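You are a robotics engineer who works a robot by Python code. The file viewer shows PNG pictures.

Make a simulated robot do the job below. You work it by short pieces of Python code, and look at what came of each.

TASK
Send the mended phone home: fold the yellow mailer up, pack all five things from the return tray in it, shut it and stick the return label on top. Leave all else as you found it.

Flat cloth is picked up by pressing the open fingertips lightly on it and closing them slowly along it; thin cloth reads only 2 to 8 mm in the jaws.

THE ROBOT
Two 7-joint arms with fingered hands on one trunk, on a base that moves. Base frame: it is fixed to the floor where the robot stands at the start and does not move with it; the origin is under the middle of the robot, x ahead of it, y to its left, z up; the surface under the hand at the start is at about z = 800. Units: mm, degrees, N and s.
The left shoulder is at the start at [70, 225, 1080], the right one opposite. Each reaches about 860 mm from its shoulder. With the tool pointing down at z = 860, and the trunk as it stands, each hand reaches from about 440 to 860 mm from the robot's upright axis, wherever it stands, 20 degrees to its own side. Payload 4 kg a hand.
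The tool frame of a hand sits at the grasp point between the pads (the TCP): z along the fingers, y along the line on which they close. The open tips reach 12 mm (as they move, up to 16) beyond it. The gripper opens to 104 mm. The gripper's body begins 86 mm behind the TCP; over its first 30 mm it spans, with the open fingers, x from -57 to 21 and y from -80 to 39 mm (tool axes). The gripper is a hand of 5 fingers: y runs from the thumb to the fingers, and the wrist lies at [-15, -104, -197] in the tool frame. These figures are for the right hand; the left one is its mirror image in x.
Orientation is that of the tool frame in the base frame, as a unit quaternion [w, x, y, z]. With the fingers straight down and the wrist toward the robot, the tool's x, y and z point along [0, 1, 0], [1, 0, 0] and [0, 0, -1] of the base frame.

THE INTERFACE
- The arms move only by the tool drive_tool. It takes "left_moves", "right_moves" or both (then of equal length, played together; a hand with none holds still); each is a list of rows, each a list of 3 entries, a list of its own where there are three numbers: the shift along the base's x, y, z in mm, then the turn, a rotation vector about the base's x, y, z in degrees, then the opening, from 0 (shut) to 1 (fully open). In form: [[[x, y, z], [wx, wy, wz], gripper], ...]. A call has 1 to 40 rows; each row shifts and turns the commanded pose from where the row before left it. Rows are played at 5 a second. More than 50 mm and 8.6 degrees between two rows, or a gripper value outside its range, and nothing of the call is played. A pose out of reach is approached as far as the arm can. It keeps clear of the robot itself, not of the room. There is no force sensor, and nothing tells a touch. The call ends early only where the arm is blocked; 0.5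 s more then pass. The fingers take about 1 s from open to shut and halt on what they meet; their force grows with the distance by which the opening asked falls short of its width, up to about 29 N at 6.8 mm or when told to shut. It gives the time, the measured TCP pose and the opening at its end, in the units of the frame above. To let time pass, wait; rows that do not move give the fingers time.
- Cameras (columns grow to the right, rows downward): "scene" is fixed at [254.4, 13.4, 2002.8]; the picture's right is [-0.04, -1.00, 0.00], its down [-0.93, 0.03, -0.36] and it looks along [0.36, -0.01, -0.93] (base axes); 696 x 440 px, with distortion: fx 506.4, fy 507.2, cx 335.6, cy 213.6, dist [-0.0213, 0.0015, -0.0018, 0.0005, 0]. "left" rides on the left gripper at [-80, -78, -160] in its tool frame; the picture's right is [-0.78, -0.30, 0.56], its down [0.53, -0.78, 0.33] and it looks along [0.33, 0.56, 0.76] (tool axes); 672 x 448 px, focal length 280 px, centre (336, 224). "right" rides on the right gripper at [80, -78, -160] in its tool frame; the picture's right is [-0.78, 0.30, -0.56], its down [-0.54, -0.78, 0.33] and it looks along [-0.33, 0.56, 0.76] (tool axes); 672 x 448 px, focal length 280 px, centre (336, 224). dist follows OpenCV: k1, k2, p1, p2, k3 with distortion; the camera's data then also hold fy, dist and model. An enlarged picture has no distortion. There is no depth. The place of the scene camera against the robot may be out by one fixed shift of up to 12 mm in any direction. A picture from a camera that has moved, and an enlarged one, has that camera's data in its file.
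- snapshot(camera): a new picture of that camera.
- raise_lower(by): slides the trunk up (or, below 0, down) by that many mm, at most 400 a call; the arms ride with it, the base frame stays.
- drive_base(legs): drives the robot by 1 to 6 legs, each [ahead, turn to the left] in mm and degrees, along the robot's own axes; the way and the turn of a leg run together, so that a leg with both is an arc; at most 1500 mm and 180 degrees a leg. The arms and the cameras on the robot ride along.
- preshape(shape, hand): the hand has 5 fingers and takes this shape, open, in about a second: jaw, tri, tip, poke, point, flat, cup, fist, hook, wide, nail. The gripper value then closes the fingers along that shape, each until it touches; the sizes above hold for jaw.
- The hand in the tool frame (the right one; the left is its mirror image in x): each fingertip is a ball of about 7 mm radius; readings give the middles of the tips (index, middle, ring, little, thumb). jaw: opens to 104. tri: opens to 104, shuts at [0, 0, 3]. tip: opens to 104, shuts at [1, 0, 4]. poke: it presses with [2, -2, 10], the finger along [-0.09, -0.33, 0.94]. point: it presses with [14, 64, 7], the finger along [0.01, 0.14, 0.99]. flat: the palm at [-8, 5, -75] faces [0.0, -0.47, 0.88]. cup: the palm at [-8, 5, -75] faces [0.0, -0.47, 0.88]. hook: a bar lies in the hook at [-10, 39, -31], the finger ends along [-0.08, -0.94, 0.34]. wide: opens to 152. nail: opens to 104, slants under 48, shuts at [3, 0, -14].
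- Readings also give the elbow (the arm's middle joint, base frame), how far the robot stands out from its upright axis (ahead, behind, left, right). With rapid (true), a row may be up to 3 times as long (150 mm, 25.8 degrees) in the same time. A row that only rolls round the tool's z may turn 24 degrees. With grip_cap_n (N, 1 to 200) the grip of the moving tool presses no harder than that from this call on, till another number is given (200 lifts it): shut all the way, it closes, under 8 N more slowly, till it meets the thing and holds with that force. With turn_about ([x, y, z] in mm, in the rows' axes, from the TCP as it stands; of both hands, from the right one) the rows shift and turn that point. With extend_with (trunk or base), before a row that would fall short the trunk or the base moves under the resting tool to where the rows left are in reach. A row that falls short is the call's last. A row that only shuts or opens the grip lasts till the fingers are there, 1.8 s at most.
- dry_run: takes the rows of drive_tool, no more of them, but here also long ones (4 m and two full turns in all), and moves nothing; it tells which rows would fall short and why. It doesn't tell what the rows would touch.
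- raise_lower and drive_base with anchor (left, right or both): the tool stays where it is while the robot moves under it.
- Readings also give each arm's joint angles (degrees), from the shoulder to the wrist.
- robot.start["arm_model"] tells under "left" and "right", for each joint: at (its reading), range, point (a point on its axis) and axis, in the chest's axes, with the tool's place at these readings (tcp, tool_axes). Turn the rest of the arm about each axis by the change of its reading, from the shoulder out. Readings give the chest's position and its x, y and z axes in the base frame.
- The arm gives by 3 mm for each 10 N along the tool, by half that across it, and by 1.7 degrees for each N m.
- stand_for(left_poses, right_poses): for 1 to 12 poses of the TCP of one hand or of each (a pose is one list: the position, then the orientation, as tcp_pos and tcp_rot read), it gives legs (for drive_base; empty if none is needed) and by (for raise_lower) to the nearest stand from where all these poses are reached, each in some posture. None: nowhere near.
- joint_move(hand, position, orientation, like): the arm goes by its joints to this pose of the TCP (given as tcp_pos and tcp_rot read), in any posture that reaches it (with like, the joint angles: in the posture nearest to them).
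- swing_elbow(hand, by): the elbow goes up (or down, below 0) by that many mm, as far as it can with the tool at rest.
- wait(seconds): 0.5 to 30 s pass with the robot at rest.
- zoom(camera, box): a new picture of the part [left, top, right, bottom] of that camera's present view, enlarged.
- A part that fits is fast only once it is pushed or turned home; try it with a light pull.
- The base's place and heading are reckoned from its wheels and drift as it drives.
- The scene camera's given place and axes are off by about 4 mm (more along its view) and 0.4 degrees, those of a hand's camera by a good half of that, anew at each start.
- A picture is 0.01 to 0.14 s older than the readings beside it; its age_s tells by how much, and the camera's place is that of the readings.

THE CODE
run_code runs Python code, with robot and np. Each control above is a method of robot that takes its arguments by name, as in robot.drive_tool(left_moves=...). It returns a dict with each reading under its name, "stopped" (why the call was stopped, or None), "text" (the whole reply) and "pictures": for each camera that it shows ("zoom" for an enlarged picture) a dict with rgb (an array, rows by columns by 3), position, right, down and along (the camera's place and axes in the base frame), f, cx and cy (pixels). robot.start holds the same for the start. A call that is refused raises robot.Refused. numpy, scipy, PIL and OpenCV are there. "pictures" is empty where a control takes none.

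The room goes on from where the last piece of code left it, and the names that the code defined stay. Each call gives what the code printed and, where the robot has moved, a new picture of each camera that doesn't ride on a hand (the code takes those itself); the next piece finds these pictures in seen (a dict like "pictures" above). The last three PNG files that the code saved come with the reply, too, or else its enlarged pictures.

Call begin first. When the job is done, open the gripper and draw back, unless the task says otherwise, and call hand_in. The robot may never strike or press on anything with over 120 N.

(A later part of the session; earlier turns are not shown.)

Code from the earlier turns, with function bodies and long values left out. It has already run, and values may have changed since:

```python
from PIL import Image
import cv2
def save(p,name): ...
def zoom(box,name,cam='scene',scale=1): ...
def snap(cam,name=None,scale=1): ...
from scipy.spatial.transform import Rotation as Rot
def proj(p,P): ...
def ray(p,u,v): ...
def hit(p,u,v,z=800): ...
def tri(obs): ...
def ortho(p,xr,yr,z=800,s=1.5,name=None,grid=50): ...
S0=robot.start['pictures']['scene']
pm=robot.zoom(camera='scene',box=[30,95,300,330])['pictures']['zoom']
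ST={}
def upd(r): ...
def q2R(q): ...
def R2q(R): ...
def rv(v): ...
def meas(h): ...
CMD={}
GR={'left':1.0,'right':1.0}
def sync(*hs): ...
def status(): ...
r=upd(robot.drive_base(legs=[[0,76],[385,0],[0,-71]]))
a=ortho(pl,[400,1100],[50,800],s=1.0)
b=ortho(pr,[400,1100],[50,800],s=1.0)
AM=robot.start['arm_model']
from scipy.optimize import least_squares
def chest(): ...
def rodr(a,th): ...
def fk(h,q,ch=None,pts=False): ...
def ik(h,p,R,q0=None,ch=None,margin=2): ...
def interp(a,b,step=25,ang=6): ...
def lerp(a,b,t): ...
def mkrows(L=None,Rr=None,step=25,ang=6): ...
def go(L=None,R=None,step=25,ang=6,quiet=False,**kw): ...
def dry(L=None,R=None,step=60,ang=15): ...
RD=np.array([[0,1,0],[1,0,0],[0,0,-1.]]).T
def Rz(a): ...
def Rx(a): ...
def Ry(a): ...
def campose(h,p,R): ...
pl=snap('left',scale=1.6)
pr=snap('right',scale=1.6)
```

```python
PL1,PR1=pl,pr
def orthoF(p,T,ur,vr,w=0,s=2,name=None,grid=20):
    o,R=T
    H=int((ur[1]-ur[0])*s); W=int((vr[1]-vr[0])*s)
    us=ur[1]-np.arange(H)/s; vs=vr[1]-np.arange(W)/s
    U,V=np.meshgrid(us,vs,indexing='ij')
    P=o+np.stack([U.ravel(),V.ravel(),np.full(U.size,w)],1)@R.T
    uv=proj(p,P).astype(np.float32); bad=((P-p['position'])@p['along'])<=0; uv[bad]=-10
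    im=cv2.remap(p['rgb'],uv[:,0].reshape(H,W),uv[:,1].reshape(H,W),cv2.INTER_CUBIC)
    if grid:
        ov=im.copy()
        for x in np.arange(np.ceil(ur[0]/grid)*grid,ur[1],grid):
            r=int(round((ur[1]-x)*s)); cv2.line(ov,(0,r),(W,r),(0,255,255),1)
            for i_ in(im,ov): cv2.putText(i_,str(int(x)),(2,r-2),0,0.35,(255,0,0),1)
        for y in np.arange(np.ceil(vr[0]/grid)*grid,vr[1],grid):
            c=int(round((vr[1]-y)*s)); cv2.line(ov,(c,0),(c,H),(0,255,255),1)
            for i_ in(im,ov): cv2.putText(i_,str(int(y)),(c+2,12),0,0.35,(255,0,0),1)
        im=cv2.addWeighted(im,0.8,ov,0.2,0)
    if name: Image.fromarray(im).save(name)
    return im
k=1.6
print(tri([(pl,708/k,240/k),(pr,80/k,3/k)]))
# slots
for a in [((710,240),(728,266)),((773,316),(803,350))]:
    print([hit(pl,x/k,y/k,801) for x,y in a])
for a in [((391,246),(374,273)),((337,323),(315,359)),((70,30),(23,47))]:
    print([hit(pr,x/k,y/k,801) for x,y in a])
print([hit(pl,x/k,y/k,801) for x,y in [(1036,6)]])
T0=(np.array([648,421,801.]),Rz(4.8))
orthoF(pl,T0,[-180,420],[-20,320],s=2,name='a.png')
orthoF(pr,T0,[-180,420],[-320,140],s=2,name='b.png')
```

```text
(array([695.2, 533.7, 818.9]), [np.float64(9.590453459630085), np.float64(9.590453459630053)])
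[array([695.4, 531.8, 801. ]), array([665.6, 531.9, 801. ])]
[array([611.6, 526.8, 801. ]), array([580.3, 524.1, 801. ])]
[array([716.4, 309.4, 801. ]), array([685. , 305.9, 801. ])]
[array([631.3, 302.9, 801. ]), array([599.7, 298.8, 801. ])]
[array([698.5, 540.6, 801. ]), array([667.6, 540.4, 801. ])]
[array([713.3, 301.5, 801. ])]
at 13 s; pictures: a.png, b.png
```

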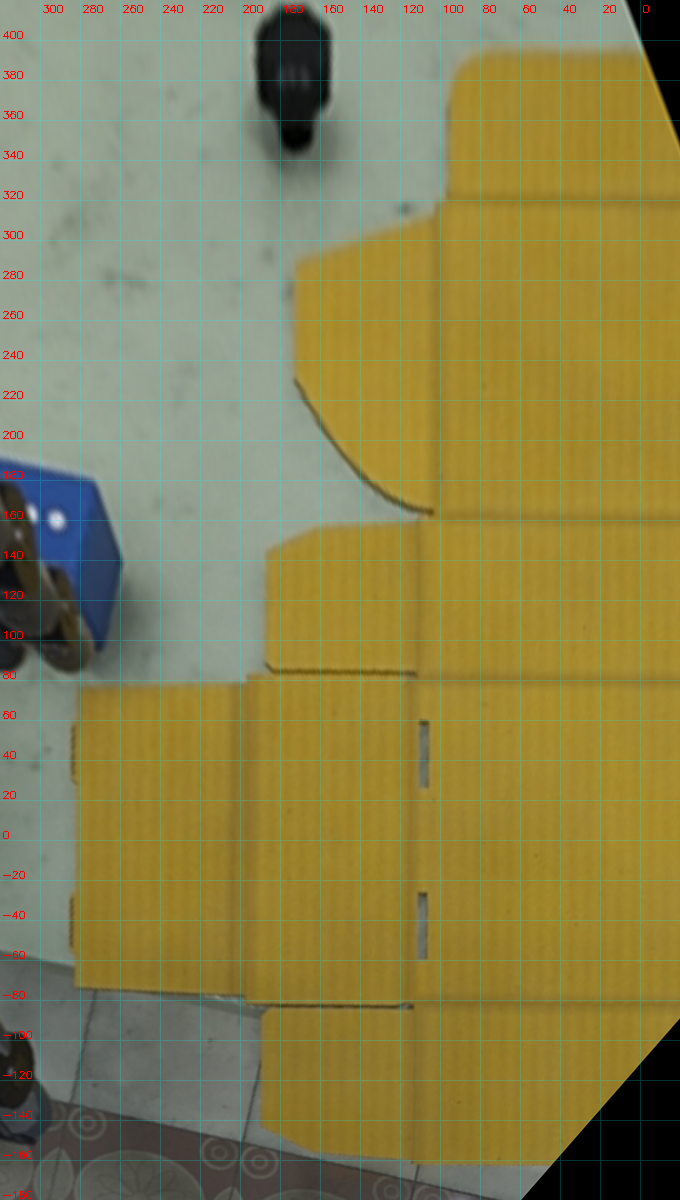

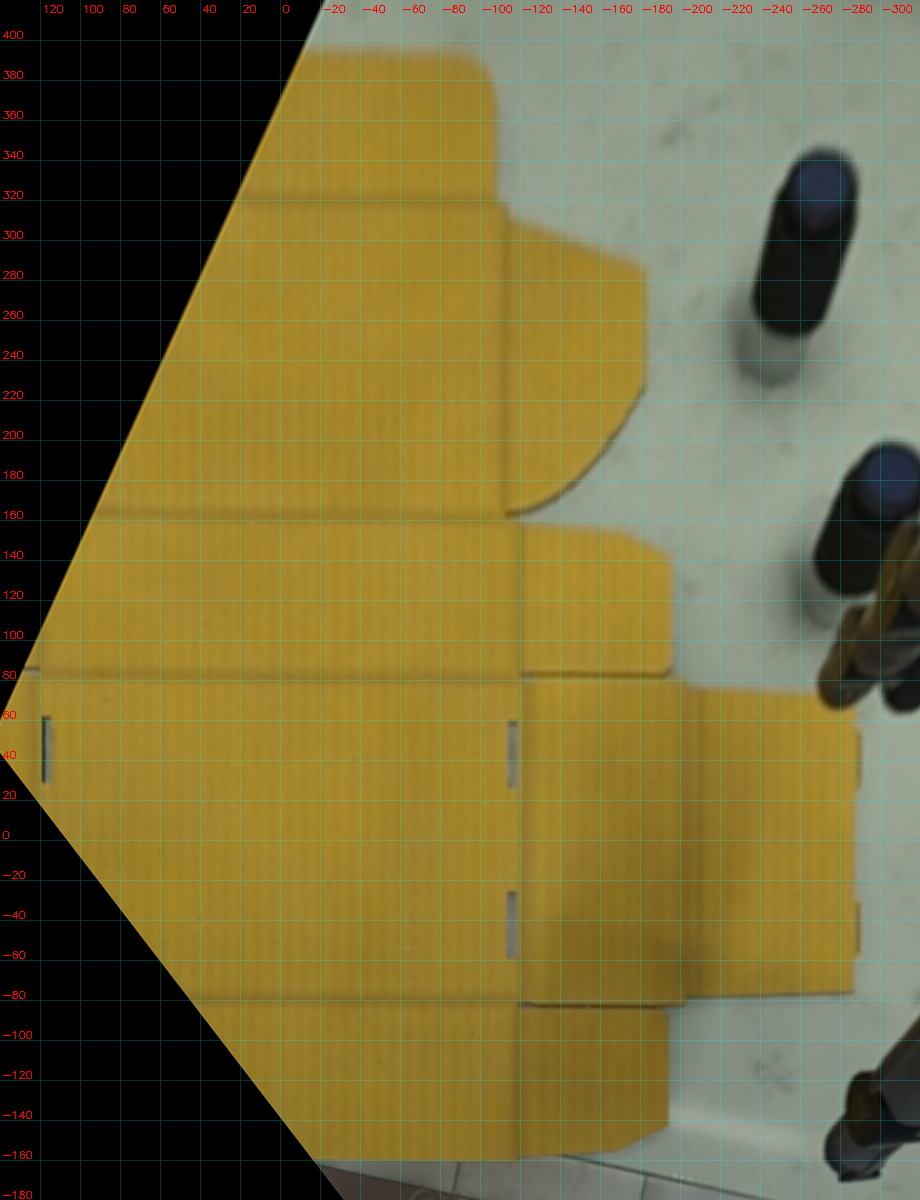

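```python
def frame(z,y):
    z=np.array(z,float); z/=np.linalg.norm(z); y=np.array(y,float); y=y-z*(y@z); y/=np.linalg.norm(y)
    return np.array([np.cross(y,z),y,z]).T
Rs=frame([1,0,0.25],[0,-1,0])
dry(R=[([600,60,1050],Rz(3)@RD),([680,0,1100],Rs)])
```

```text
12 right hand would fall short: row 11, 12 (row 11: the arm would meet the robot's body; short by 15.0 mm and 17.0 degrees; another posture of the arm reaches the last pose; with extend_with the robot looks for a place from which the rows are in reach)
right fingertips at the last pose, as now bent (base frame): [[681.0, -59.0, 1107.0], [686.0, -60.0, 1091.0], [687.0, -60.0, 1073.0], [672.0, -58.0, 1054.0], [681.0, 58.0, 1101.0]]
at 13 s; pictures: scene
```

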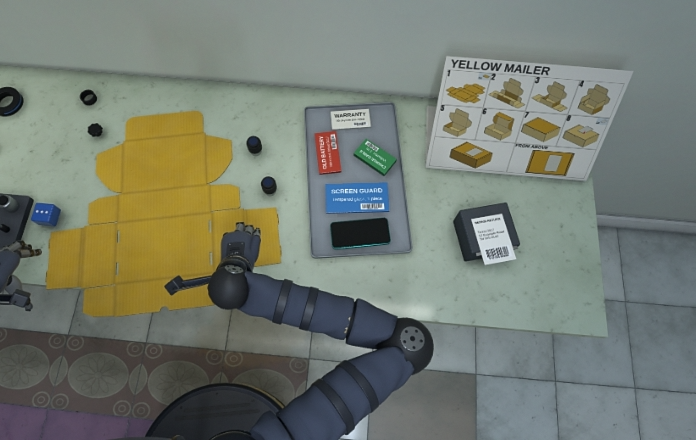

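```python
Rs=frame([1,0.3,0.25],[0,-1,0])
print(ik('right',np.array([800,50,1080.]),Rs))
r=dry(R=[([680,60,1050],Rz(3)@RD),([800,50,1080],Rs)])
```

```text
(array([  26.9,  -13.3,   29.5,   94.6, -162. ,   11. , -126.2]), np.float64(0.007783847371146546))
12 right hand would fall short: row 12 (row 12: the arm would meet the robot's body; short by 3.0 mm and 3.0 degrees; another posture of the arm reaches the last pose; with extend_with the robot looks for a place from which the rows are in reach)
right fingertips at the last pose, as now bent (base frame): [[817.0, -5.0, 1091.0], [822.0, -5.0, 1075.0], [823.0, -6.0, 1057.0], [808.0, -10.0, 1038.0], [785.0, 107.0, 1077.0]]
at 13 s; pictures: scene
```

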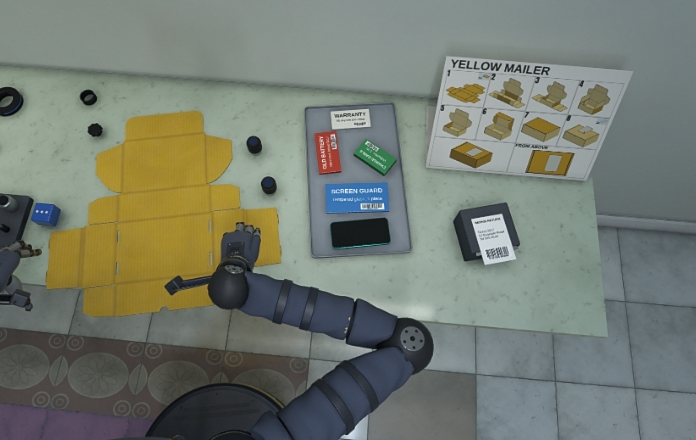

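```python
go(R=([620,80,1080],Rz(3)@RD))
Rs=frame([1,0.1,0.15],[0,-1,0])
q,e=ik('right',np.array([780,20,1100.]),Rs,q0=[30,40,-40,95,10,-20,50]); print(q,e)
try:
    r=upd(robot.joint_move(hand='right',position=[780,20,1100],orientation=R2q(Rs),like=q.tolist())); sync('right'); CMD['right']=(np.array([780,20,1100.]),Rs); status()
except robot.Refused as e: print('ref',e)
```

```text
left p [539.5 639.3 957.2] err [-0.5 -0.7 -2.8] rot err [-0.1 -0.1 -0.1] w 103.9 jaw q [ 48.2  63.7 -52.  132.8  44.4 -82.7  60.7] elb [ 261.5  901.7 1099.5]
right p [ 619.2   79.8 1080. ] err [-0.8 -0.2  0. ] rot err [0.2 0.  0.1] w 103.5 jaw q [  76.3   72.   -58.6  117.5 -110.7   81.1 -137.1] elb [ 303.9 -145.3 1179.9]
t 15.5 stopped None base [88.0, 376.3, 3.3] chest [89.4, 377.2, 1197.5]
[ 31.7 -21.   35.  101.9 -16.5 -18.2  75.5] 0.006743190699757885
ref it found no way there; nothing moved
at 15 s; pictures: scene
```

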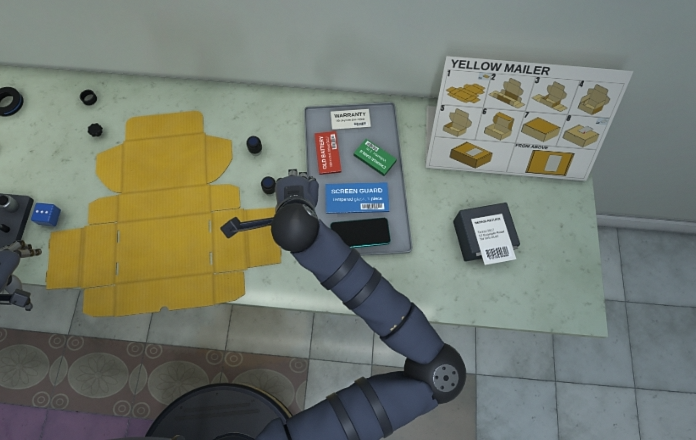

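```python
qa=np.array(ST['right_joint angles'],float); qb=np.array([45,45,-45,115,-130,15,-110.])
W=[fk('right',qa+(qb-qa)*t) for t in np.linspace(0,1,6)[1:]]
for w in W: print(w[0],w[1][:,2])
ok=go(R=W)
q=np.array(ST['right_joint angles'],float); ql=q.copy(); ql[4]+=180; ql[5]*=-1; ql[6]+=180
p,R=CMD['right']
try:
    r=upd(robot.joint_move(hand='right',position=p.tolist(),orientation=R2q(R),like=ql.tolist())); status()
except robot.Refused as e: print('ref',e)
```

```text
[ 652.5  152.4 1077.2] [ 0.1  0.2 -1. ]
[ 670.2  223.9 1082.5] [ 0.2  0.4 -0.9]
[ 673.4  288.4 1097.1] [ 0.2  0.7 -0.7]
[ 664.8  339.9 1120. ] [ 0.2  0.8 -0.5]
[ 648.   374.1 1148.3] [ 0.1  1.  -0.3]
left p [539.5 639.6 957.2] err [-0.5 -0.4 -2.8] rot err [-0.1 -0.1 -0.1] w 103.9 jaw q [ 48.4  63.7 -51.9 132.8  44.7 -82.9  60.6] elb [ 262.5  898.5 1097. ]
right p [ 648.6  373.3 1146.3] err [ 0.6 -0.8 -2. ] rot err [-0.1  0.1  0. ] w 103.5 jaw q [  46.1   45.7  -46.4  115.1 -132.4   14.4 -106.8] elb [ 367.5  -59.2 1040.5]
t 19.1 stopped None base [88.0, 376.3, 3.3] chest [88.3, 377.2, 1194.8]
left p [539.5 639.5 957.2] err [-0.5 -0.5 -2.8] rot err [-0.1 -0.1 -0.1] w 103.9 jaw q [ 48.2  63.7 -52.  132.8  44.5 -82.8  60.7] elb [ 258.9  900.3 1099.5]
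right p [ 648.4  373.7 1148.1] err [ 0.4 -0.4 -0.2] rot err [-0.   0.1 -0.2] w 103.5 jaw q [ 45.6  45.2 -45.7 115.   48.2 -14.9  72.1] elb [ 365.8  -57.9 1036.1]
t 23.6 stopped None base [88.0, 376.3, 3.3] chest [87.9, 376.5, 1197.6]
at 24 s; pictures: scene
```

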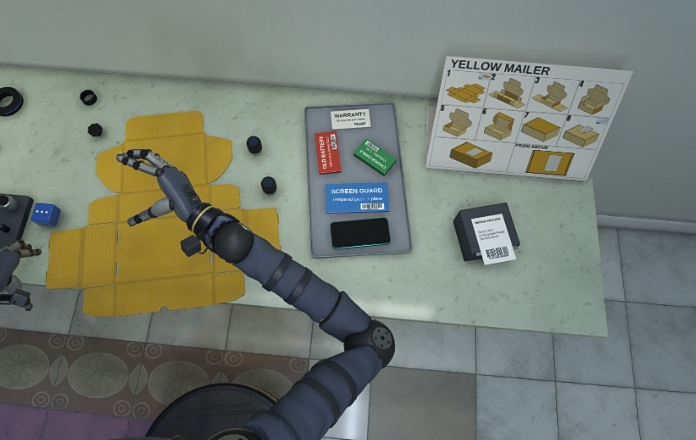

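```python
def grip(h,g,**kw):
    r=upd(robot.drive_tool(**{h+'_moves':[[[0,0,0],[0,0,0],float(g)]]},**kw)); GR[h]=g; return r
def shape(h,s):
    r=upd(robot.preshape(shape=s,hand=h)); GR[h]=1.0; return r
def zoomat(P,half=60,cam='scene',base=None):
    base=base or S0
    u,v=proj(base,P)[0]; hw=half*base['rgb'].shape[1]/base['rgb'].shape[0]
    H,W=base['rgb'].shape[:2]
    l=int(np.clip(u-hw,0,W-2*hw)); t=int(np.clip(v-half,0,H-2*half))
    return robot.zoom(camera=cam,box=[l,t,int(l+2*hw),int(t+2*half)])['pictures']['zoom']
p,R=meas('right')
Tt=(p,np.array([R[:,1],-R[:,2],np.cross(R[:,1],-R[:,2])]).T)
ims=[]
for s,g in [('jaw',1),('jaw',0),('nail',0.4),('nail',0),('poke',1),('point',1),('flat',1),('hook',1),('fist',1),('tip',0),('wide',1),('cup',1)]:
    if ST['right_shape']!=s: shape('right',s)
    if g!=1: grip('right',g)
    print(s,g,ST['right_width'],ST['right_fingertips'])
    z=zoomat(p+R@[0,0,-60],55)
    im=orthoF(z,Tt,[-130,130],[-30,180],s=1.8); cv2.putText(im,s+str(g),(40,40),0,0.7,(255,255,255),2); ims.append(im)
Image.fromarray(np.vstack([np.hstack(ims[:3]),np.hstack(ims[3:6])])).save('h1.png')
Image.fromarray(np.vstack([np.hstack(ims[6:9]),np.hstack(ims[9:12])])).save('h2.png')
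```

```text
jaw 1 103.5 [[6.2, 58.1, 3.2], [-11.2, 59.2, 4.2], [-28.8, 59.6, -0.1], [-43.1, 56.9, -18.7], [-0.1, -58.6, 1.7]]
jaw 0 0.0 [[6.2, 3.9, 5.1], [-10.8, 2.7, 3.7], [-26.9, 3.9, 0.4], [-42.2, 5.8, -11.5], [0.2, -9.1, 2.4]]
nail 0.4 42.9 [[0.8, 27.5, -14.4], [-8.9, -3.6, -46.9], [-25.2, -7.2, -55.2], [-36.8, -7.6, -61.2], [1.2, -28.8, -14.6]]
nail 0 0.0 [[4.0, 4.6, -13.2], [-8.9, -3.6, -46.9], [-25.2, -7.2, -55.2], [-36.8, -7.6, -61.2], [1.7, -8.1, -14.0]]
poke 1 0.0 [[1.8, 4.1, 4.5], [-9.4, -3.8, -45.2], [-24.8, -7.4, -50.9], [-38.0, -7.8, -57.2], [11.1, 1.1, -39.3]]
point 1 0.0 [[13.9, 60.9, 2.6], [-9.9, -7.2, -55.2], [-25.2, -9.7, -59.9], [-37.0, -10.4, -61.9], [18.2, 33.9, -27.2]]
flat 1 0.0 [[10.8, 95.5, -23.9], [-10.8, 97.7, -10.8], [-31.8, 88.6, -15.5], [-58.0, 66.1, -27.8], [39.3, 57.6, -46.8]]
hook 1 40.1 [[7.5, 34.9, -14.3], [-9.9, 38.9, -9.0], [-28.2, 35.1, -13.8], [-47.5, 23.9, -29.6], [48.6, 48.6, -42.1]]
fist 1 0.1 [[5.1, -6.2, -54.0], [-10.4, -7.7, -52.3], [-25.4, -10.1, -60.1], [-37.3, -10.1, -60.3], [21.0, 21.2, -19.1]]
tip 0 65.6 [[0.1, 52.5, 4.6], [-8.6, -4.0, -47.0], [-25.2, -7.8, -55.7], [-36.4, -8.5, -62.1], [0.9, -20.9, 3.1]]
wide 1 146.6 [[6.4, 81.8, -14.2], [-11.2, 79.8, -11.1], [-29.3, 74.4, -11.4], [-45.7, 71.4, -29.6], [-1.5, -80.7, -12.8]]
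cup 1 56.2 [[19.5, 97.9, -26.5], [-10.7, 109.2, -23.0], [-38.3, 98.7, -26.1], [-60.1, 75.2, -36.7], [59.0, 35.0, -34.3]]
at 48 s; pictures: scene, h1.png, h2.png
```

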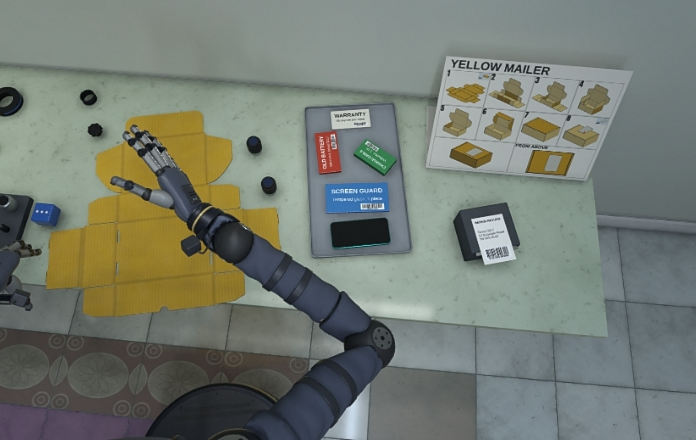

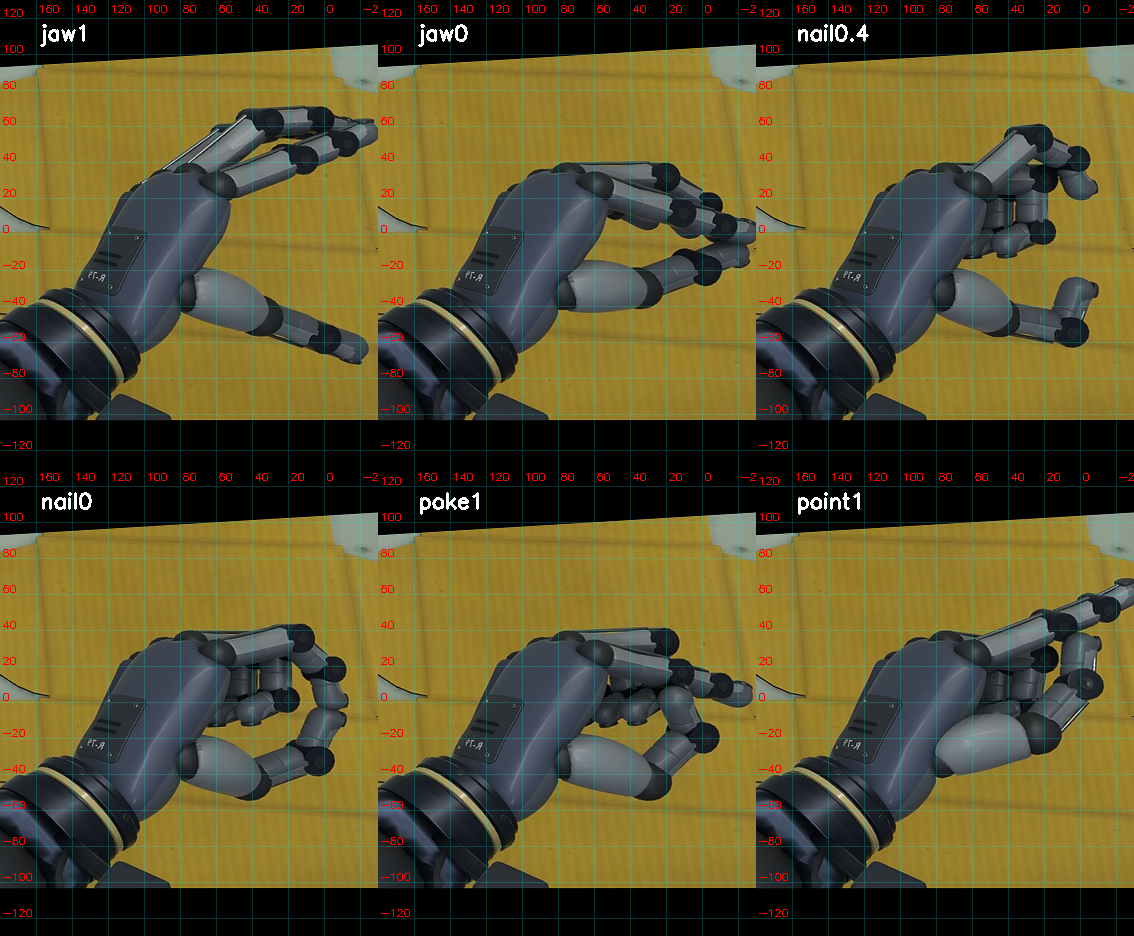

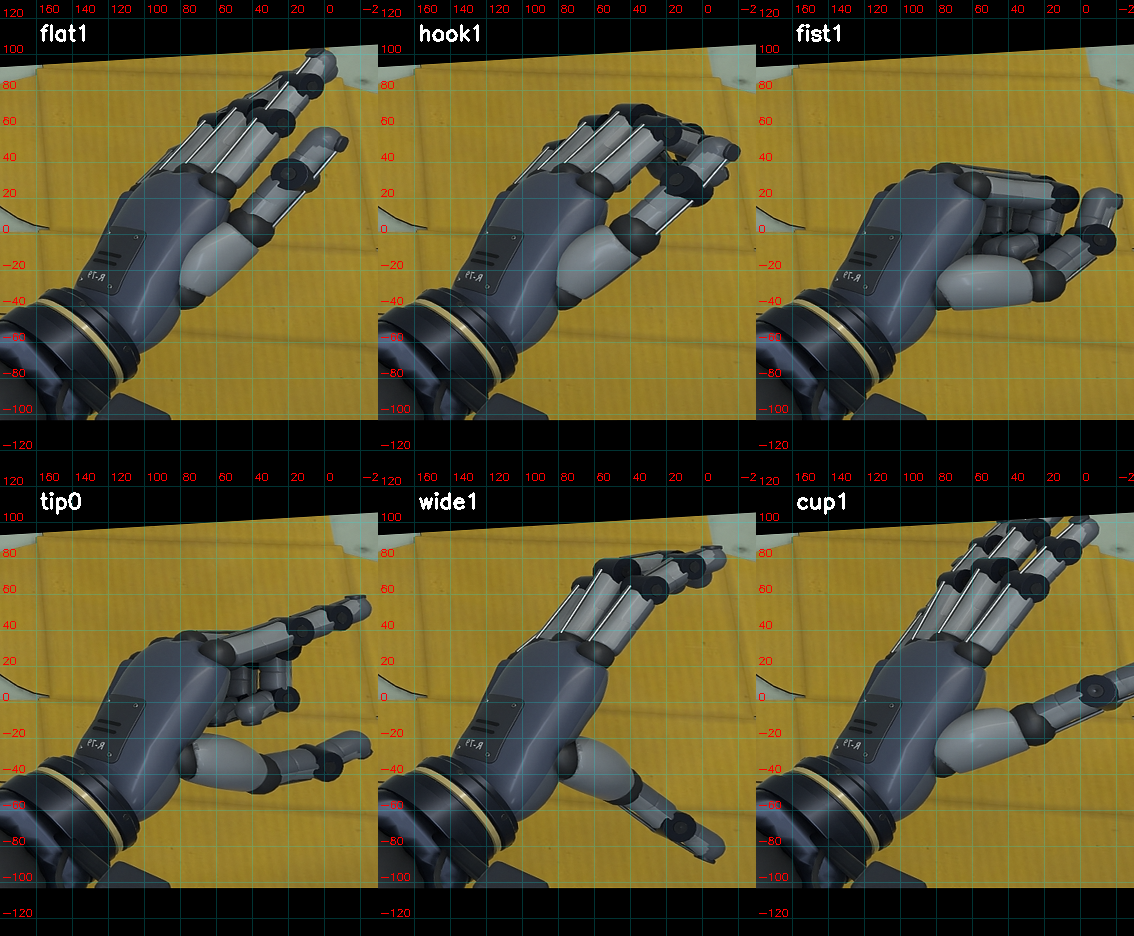

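```python
shape('right','jaw'); 
VIEWS=[]
def both():
    for h in('left','right'):
        p=robot.snapshot(camera=h)['pictures'][h]; VIEWS.append((h,p))
VIEWS+= [('left',PL1),('right',PR1)]
go(R=[([640,230,1060],Rz(20)@Rx(20)@RD),([640,180,1020],Rz(3)@Rx(10)@RD)],L=[([600,640,1020],Rz(3)@RD),([620,640,1020],Rz(3)@Rx(-10)@RD)]); both()
go(R=([720,230,960],Rz(35)@RD),L=([700,610,960],Rz(-30)@RD)); both()
go(R=([620,250,930],Rz(-10)@Rx(-15)@RD),L=([620,590,930],Rz(15)@Rx(15)@RD)); both()
go(R=([700,250,1000],Rz(3)@Ry(-20)@RD),L=([700,590,1000],Rz(3)@Ry(-20)@RD)); both()
Image.fromarray(np.vstack([np.hstack([VIEWS[i][1]['rgb'],VIEWS[i+1][1]['rgb']]) for i in(2,4)])).save('a.png')
Image.fromarray(np.vstack([np.hstack([VIEWS[i][1]['rgb'],VIEWS[i+1][1]['rgb']]) for i in(6,8)])).save('b.png')
```

```text
left p [ 620.   641.2 1019.3] err [ 0.   1.2 -0.7] rot err [ 0.2  0.  -0.2] w 103.9 jaw q [ 56.3  56.8 -44.7 115.7  58.2 -80.5  50.6] elb [ 302.5  881.9 1099. ]
right p [ 639.9  181.2 1022.1] err [-0.1  1.2  2.1] rot err [ 0.2 -0.3  0.1] w 99.0 jaw q [ 80.3  62.8 -74.7 117.1  63.6 -68.8  59.9] elb [ 352.2 -122.7 1168.8]
t 52.0 stopped None base [88.0, 376.3, 3.3] chest [89.4, 376.8, 1194.5]
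left p [699.1 611.8 959.3] err [-0.9  1.8 -0.7] rot err [0.  0.2 0.3] w 103.9 jaw q [ 59.8  43.3 -52.4  91.   65.  -68.3   4.9] elb [ 358.1  829.4 1084.3]
right p [718.  230.2 960.2] err [-2.   0.2  0.2] rot err [-0.  -0.   0.1] w 99.0 jaw q [ 77.   46.5 -78.9  92.3  72.1 -56.   15.3] elb [ 418.8  -57.6 1148.4]
t 53.8 stopped None base [88.0, 376.3, 3.3] chest [89.2, 376.0, 1201.2]
left p [620.2 589.8 928.4] err [ 0.2 -0.2 -1.6] rot err [-0.1 -0.2  0.4] w 103.9 jaw q [  57.2   35.   -63.8  111.3   25.9 -106.2   63.3] elb [ 377.7  792.5 1053.5]
right p [619.6 249.8 929.2] err [-0.4 -0.2 -0.8] rot err [ 0.1 -0.2  0.1] w 99.0 jaw q [  76.5   34.3  -87.9  112.7   39.8 -102.    82.4] elb [ 456.     3.5 1133.3]
t 55.9 stopped None base [88.0, 376.3, 3.3] chest [89.8, 377.2, 1199.6]
left p [697.1 589.2 997.2] err [-2.9 -0.8 -2.8] rot err [ 0.3  0.3 -0.1] w 103.9 jaw q [ 55.5  43.8 -56.2 112.7  22.4 -74.8  57.9] elb [ 348.1  832.2 1068. ]
right p [697.7 249.  998.6] err [-2.3 -1.  -1.4] rot err [-0.2  0.1  0. ] w 99.0 jaw q [ 77.1  47.3 -84.  116.   25.8 -72.4  76.9] elb [ 416.9  -59.  1150.6]
t 57.3 stopped None base [88.0, 376.3, 3.3] chest [89.2, 375.2, 1200.8]
at 57 s; pictures: scene, a.png, b.png
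```

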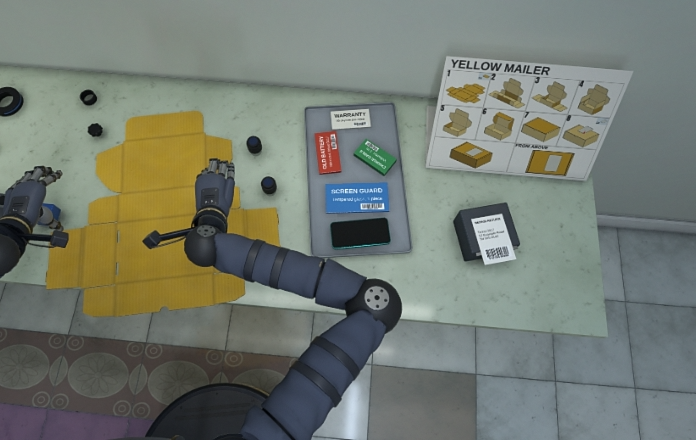

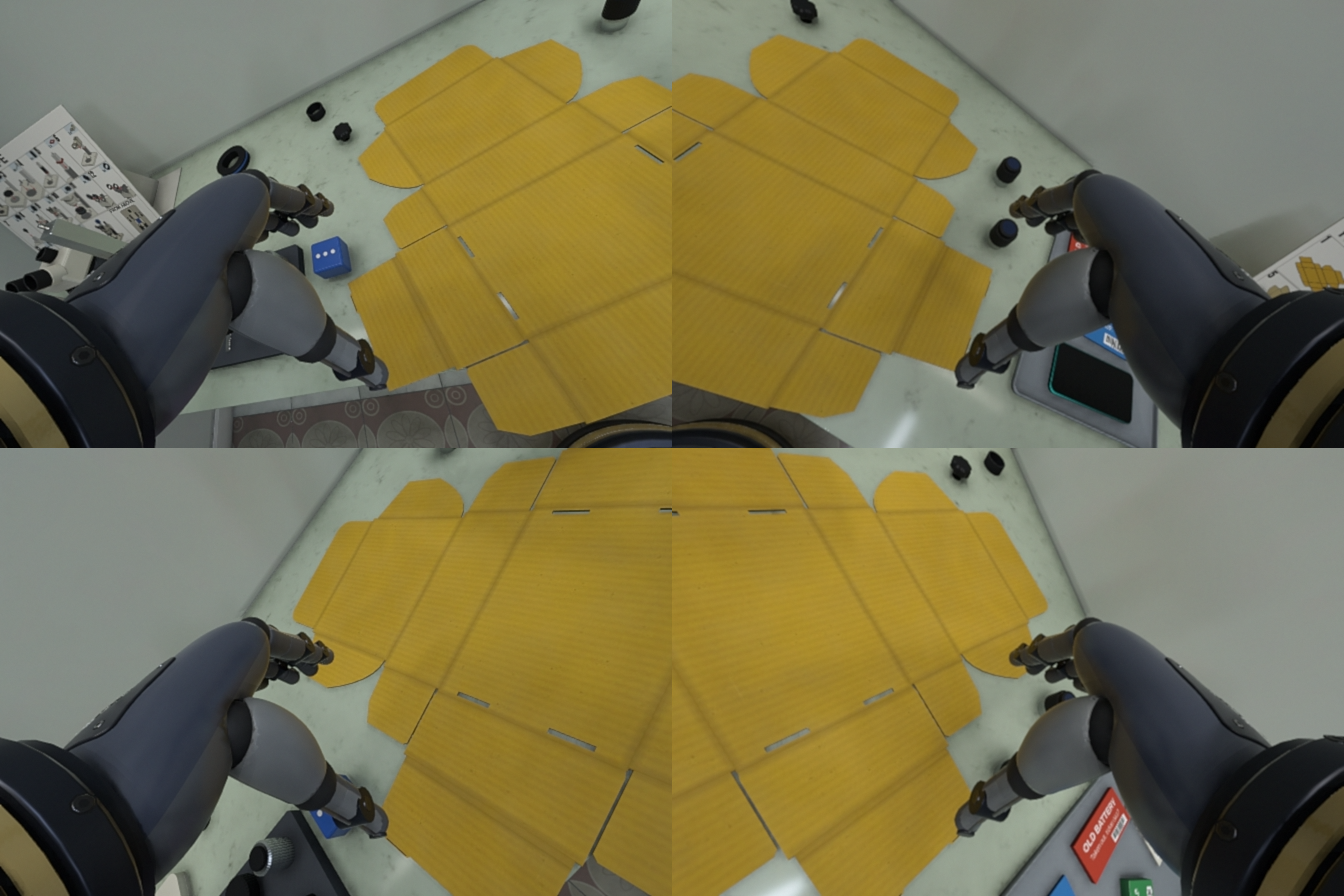

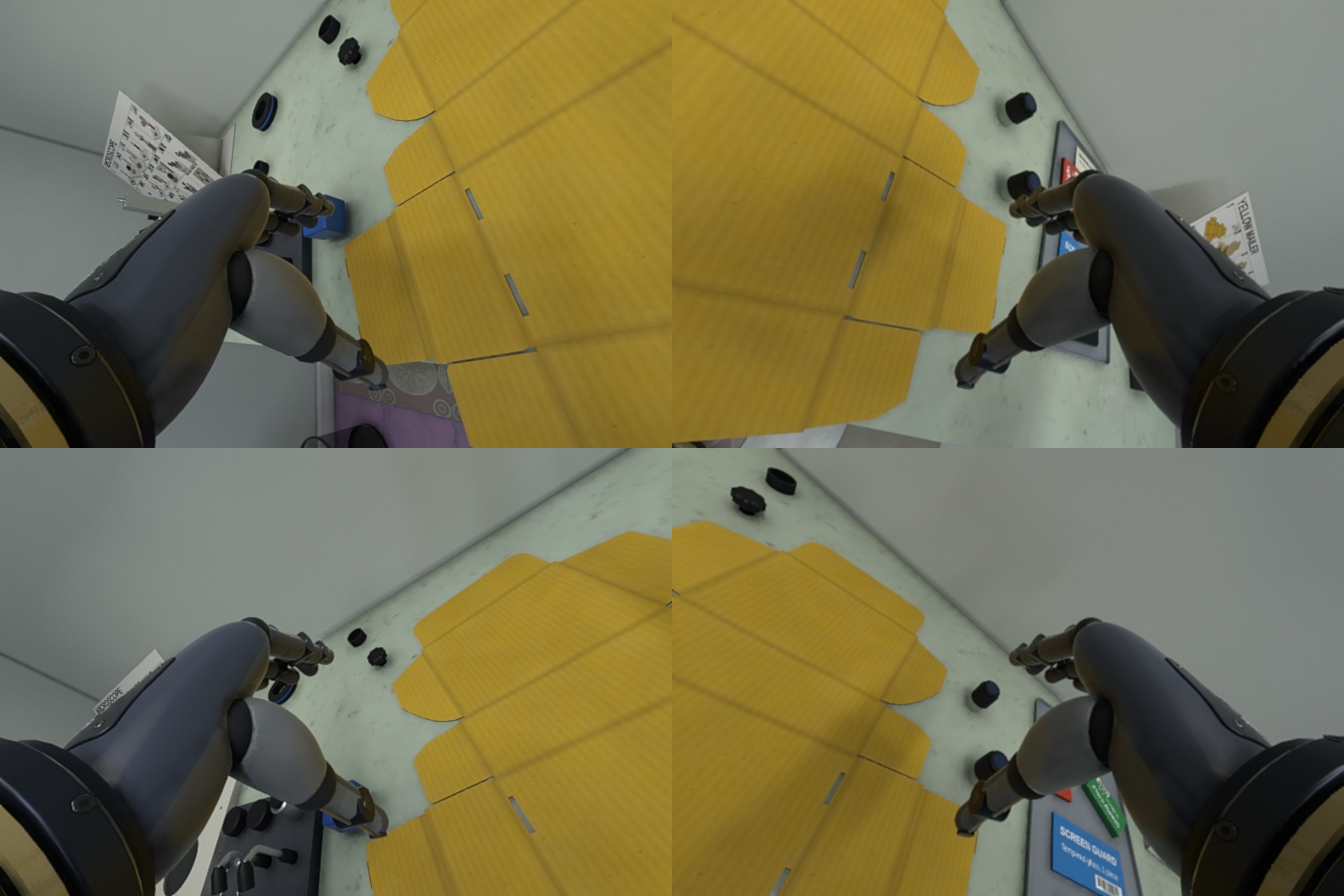

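```python
LM=[(43,112),(-43,112),(43,-119),(-43,-119),(163,108),(163,-115),(84,190),(84,-197),(-82,192),(-82,-198),(290,175),(290,-183),(77,284),(77,-288),(-75,284),(-75,-288),(145,189),(145,-196),(316,100),(316,-110),(392,88),(392,-100),(83,115),(83,-122),(-82,116),(-82,-122),(-143,189),(-143,-194)]
T0=(np.array([648,421,805.]),Rz(4.8))
allv=VIEWS+[('scene',pm)]
def ych(im): im=im.astype(np.float32); return (im[...,0]-im[...,2])/(im.sum(2)+30)
def patch(p,uv,r):
    im=orthoF(p,T0,[uv[0]-r,uv[0]+r],[uv[1]-r,uv[1]+r],s=2,grid=0); return im
OBS=[]
for j,uv in enumerate(LM):
    P=T0[0]+T0[1]@[uv[0],uv[1],0]
    c=[]
    for i,(h,p) in enumerate(allv):
        im=patch(p,uv,28)
        if (im.sum(2)<110).mean()>0.03: continue
        d=P-p['position']; res=p['f']/np.linalg.norm(d)*abs(d[2])/np.linalg.norm(d)
        c.append((res if h!='scene' else 0.1,i,im))
    c.sort(key=lambda x:-x[0])
    if len(c)<2: continue
    tp=ych(c[0][2])[20:-20,20:-20]
    for res,i,im in c:
        m=cv2.matchTemplate(ych(im),tp,cv2.TM_CCOEFF_NORMED); _,mx,_,(x,y)=cv2.minMaxLoc(m)
        if mx<0.8 or min(x,y)<1 or max(x,y)>m.shape[0]-2: continue
        dx=0.5*(m[y,x-1]-m[y,x+1])/(m[y,x-1]-2*m[y,x]+m[y,x+1]); dy=0.5*(m[y-1,x]-m[y+1,x])/(m[y-1,x]-2*m[y,x]+m[y+1,x])
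        Q=T0[0]+T0[1]@[uv[0]-(y+dy-20)/2,uv[1]-(x+dx-20)/2,0]
        OBS.append((j,i,proj(allv[i][1],Q)[0]))
print(len(OBS),np.bincount([o[1] for o in OBS]))
def corr(p,x):
    C=np.array([p['right'],p['down'],p['along']]).T; q=dict(p)
    C2=C@rv(x[3:6]); q['position']=p['position']+C@x[:3]; q['right'],q['down'],q['along']=C2.T; return q
def corrS(p,x):
    q=dict(p); R=rv(x[3:6]); q['position']=p['position']+x[:3]
    for k in('right','down','along'): q[k]=R@p[k]
    return q
nL=len(LM); nV=len(VIEWS)
def unpack(x): return x[:6],x[6:12],x[12:18],x[18],x[19:19+3*nL].reshape(-1,3),x[19+3*nL:].reshape(-1,6)
def resid(x):
    cl,cr,cs,z,P,dv=unpack(x)
    cams=[corr(p,(cl if h=='left' else cr)+dv[i]) if h!='scene' else corrS(p,cs) for i,(h,p) in enumerate(allv)]
    r=[(proj(cams[i],P[j])[0]-uv)/0.5 for j,i,uv in OBS]
    pr=np.r_[cl[:3]/2,cl[3:]/.25,cr[:3]/2,cr[3:]/.25,cs[:3]/12,cs[3:5]/.4,cs[5]/0.8,(P[:,2]-z)/0.7,(dv[:,:3]/0.5).ravel(),(dv[:,3:]/0.1).ravel(),(P-P0).ravel()/100]
    return np.r_[np.ravel(r),pr]
P0=np.array([T0[0]+T0[1]@[u,v,0] for u,v in LM])
x0=np.r_[np.zeros(18),805,P0.ravel(),np.zeros(6*nV)]
s=least_squares(resid,x0,loss='soft_l1',max_nfev=15)
cl,cr,cs,z,P,dv=unpack(s.x)
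np.set_printoptions(precision=2)
print(cl,cr,cs,z,np.sqrt(np.mean(s.fun[:2*len(OBS)]**2))*.5); print(dv); print(P[:,2])
np.set_printoptions(precision=1)
```

```text
145 [13 11 19 17 15 14 11 10 11 11 13]
[ 0.45 -1.22  3.17 -0.23 -0.   -0.03] [ 0.38 -0.68  0.3  -0.32  0.07 -0.24] [ 1.94 -0.1  -6.33 -0.15  0.01 -0.4 ] 803.8478989255466 0.20342512647370997
[[ 0.18 -0.12  0.26 -0.05  0.03 -0.08]
 [ 0.03 -0.15  0.21  0.01 -0.01 -0.02]
 [-0.09  0.38 -0.92 -0.14 -0.    0.04]
 [-0.1  -0.08 -0.05  0.   -0.02  0.04]
 [-0.04 -0.1  -0.11  0.02 -0.01  0.  ]
 [-0.32 -0.26 -0.41  0.14 -0.06  0.04]
 [ 0.09  0.1   0.16  0.03  0.04  0.03]
 [ 0.42  0.46 -0.14 -0.08  0.07 -0.  ]
 [-0.04 -0.29  0.37  0.04 -0.06 -0.01]
 [ 0.    0.1   0.54 -0.08  0.04 -0.11]]
[803.77 803.53 803.66 803.65 803.21 803.43 803.95 803.77 803.97 803.79 804.33 804.11 803.99 803.89 803.83 803.98 804.01 804.31 803.92 803.78 804.3  803.89
 803.75 803.79 803.62 803.62 803.81 804.02]
at 57 s; pictures: none, as the robot has not moved
```

```python
CAL={'left':cl.copy(),'right':cr.copy(),'scene':cs.copy()}
def fix(h,p): return corrS(p,CAL['scene']) if h=='scene' else corr(p,CAL[h])
def cam(h): return fix(h,robot.snapshot(camera=h)['pictures'][h])
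SC=fix('scene',S0)
def zcam(h,box): return fix(h,robot.zoom(camera=h,box=[int(b) for b in box])['pictures']['zoom'])
cams=[corr(p,CAL[h]+dv[i]) for i,(h,p) in enumerate(VIEWS)]
T0=(np.array([648.3,421.5,803.8]),Rz(4.8))
def mos(idx,ur,vr,s,name,grid=10):
    ims=np.array([orthoF(cams[i],T0,ur,vr,s=s,grid=grid) for i in idx]).astype(float)
    ok=(ims.sum(3)>150)[...,None]
    Image.fromarray(((ims*ok).sum(0)/np.maximum(ok.sum(0),1)).astype(np.uint8)).save(name)
mos([0,4,6],[-170,170],[80,300],3.5,'a.png'); mos([1,5,7],[-170,170],[-300,-80],3.5,'b.png')
mos([2,3,4,5,8,9],[140,410],[-200,200],3,'c.png')
```

```text
at 57 s; pictures: a.png, b.png, c.png
```

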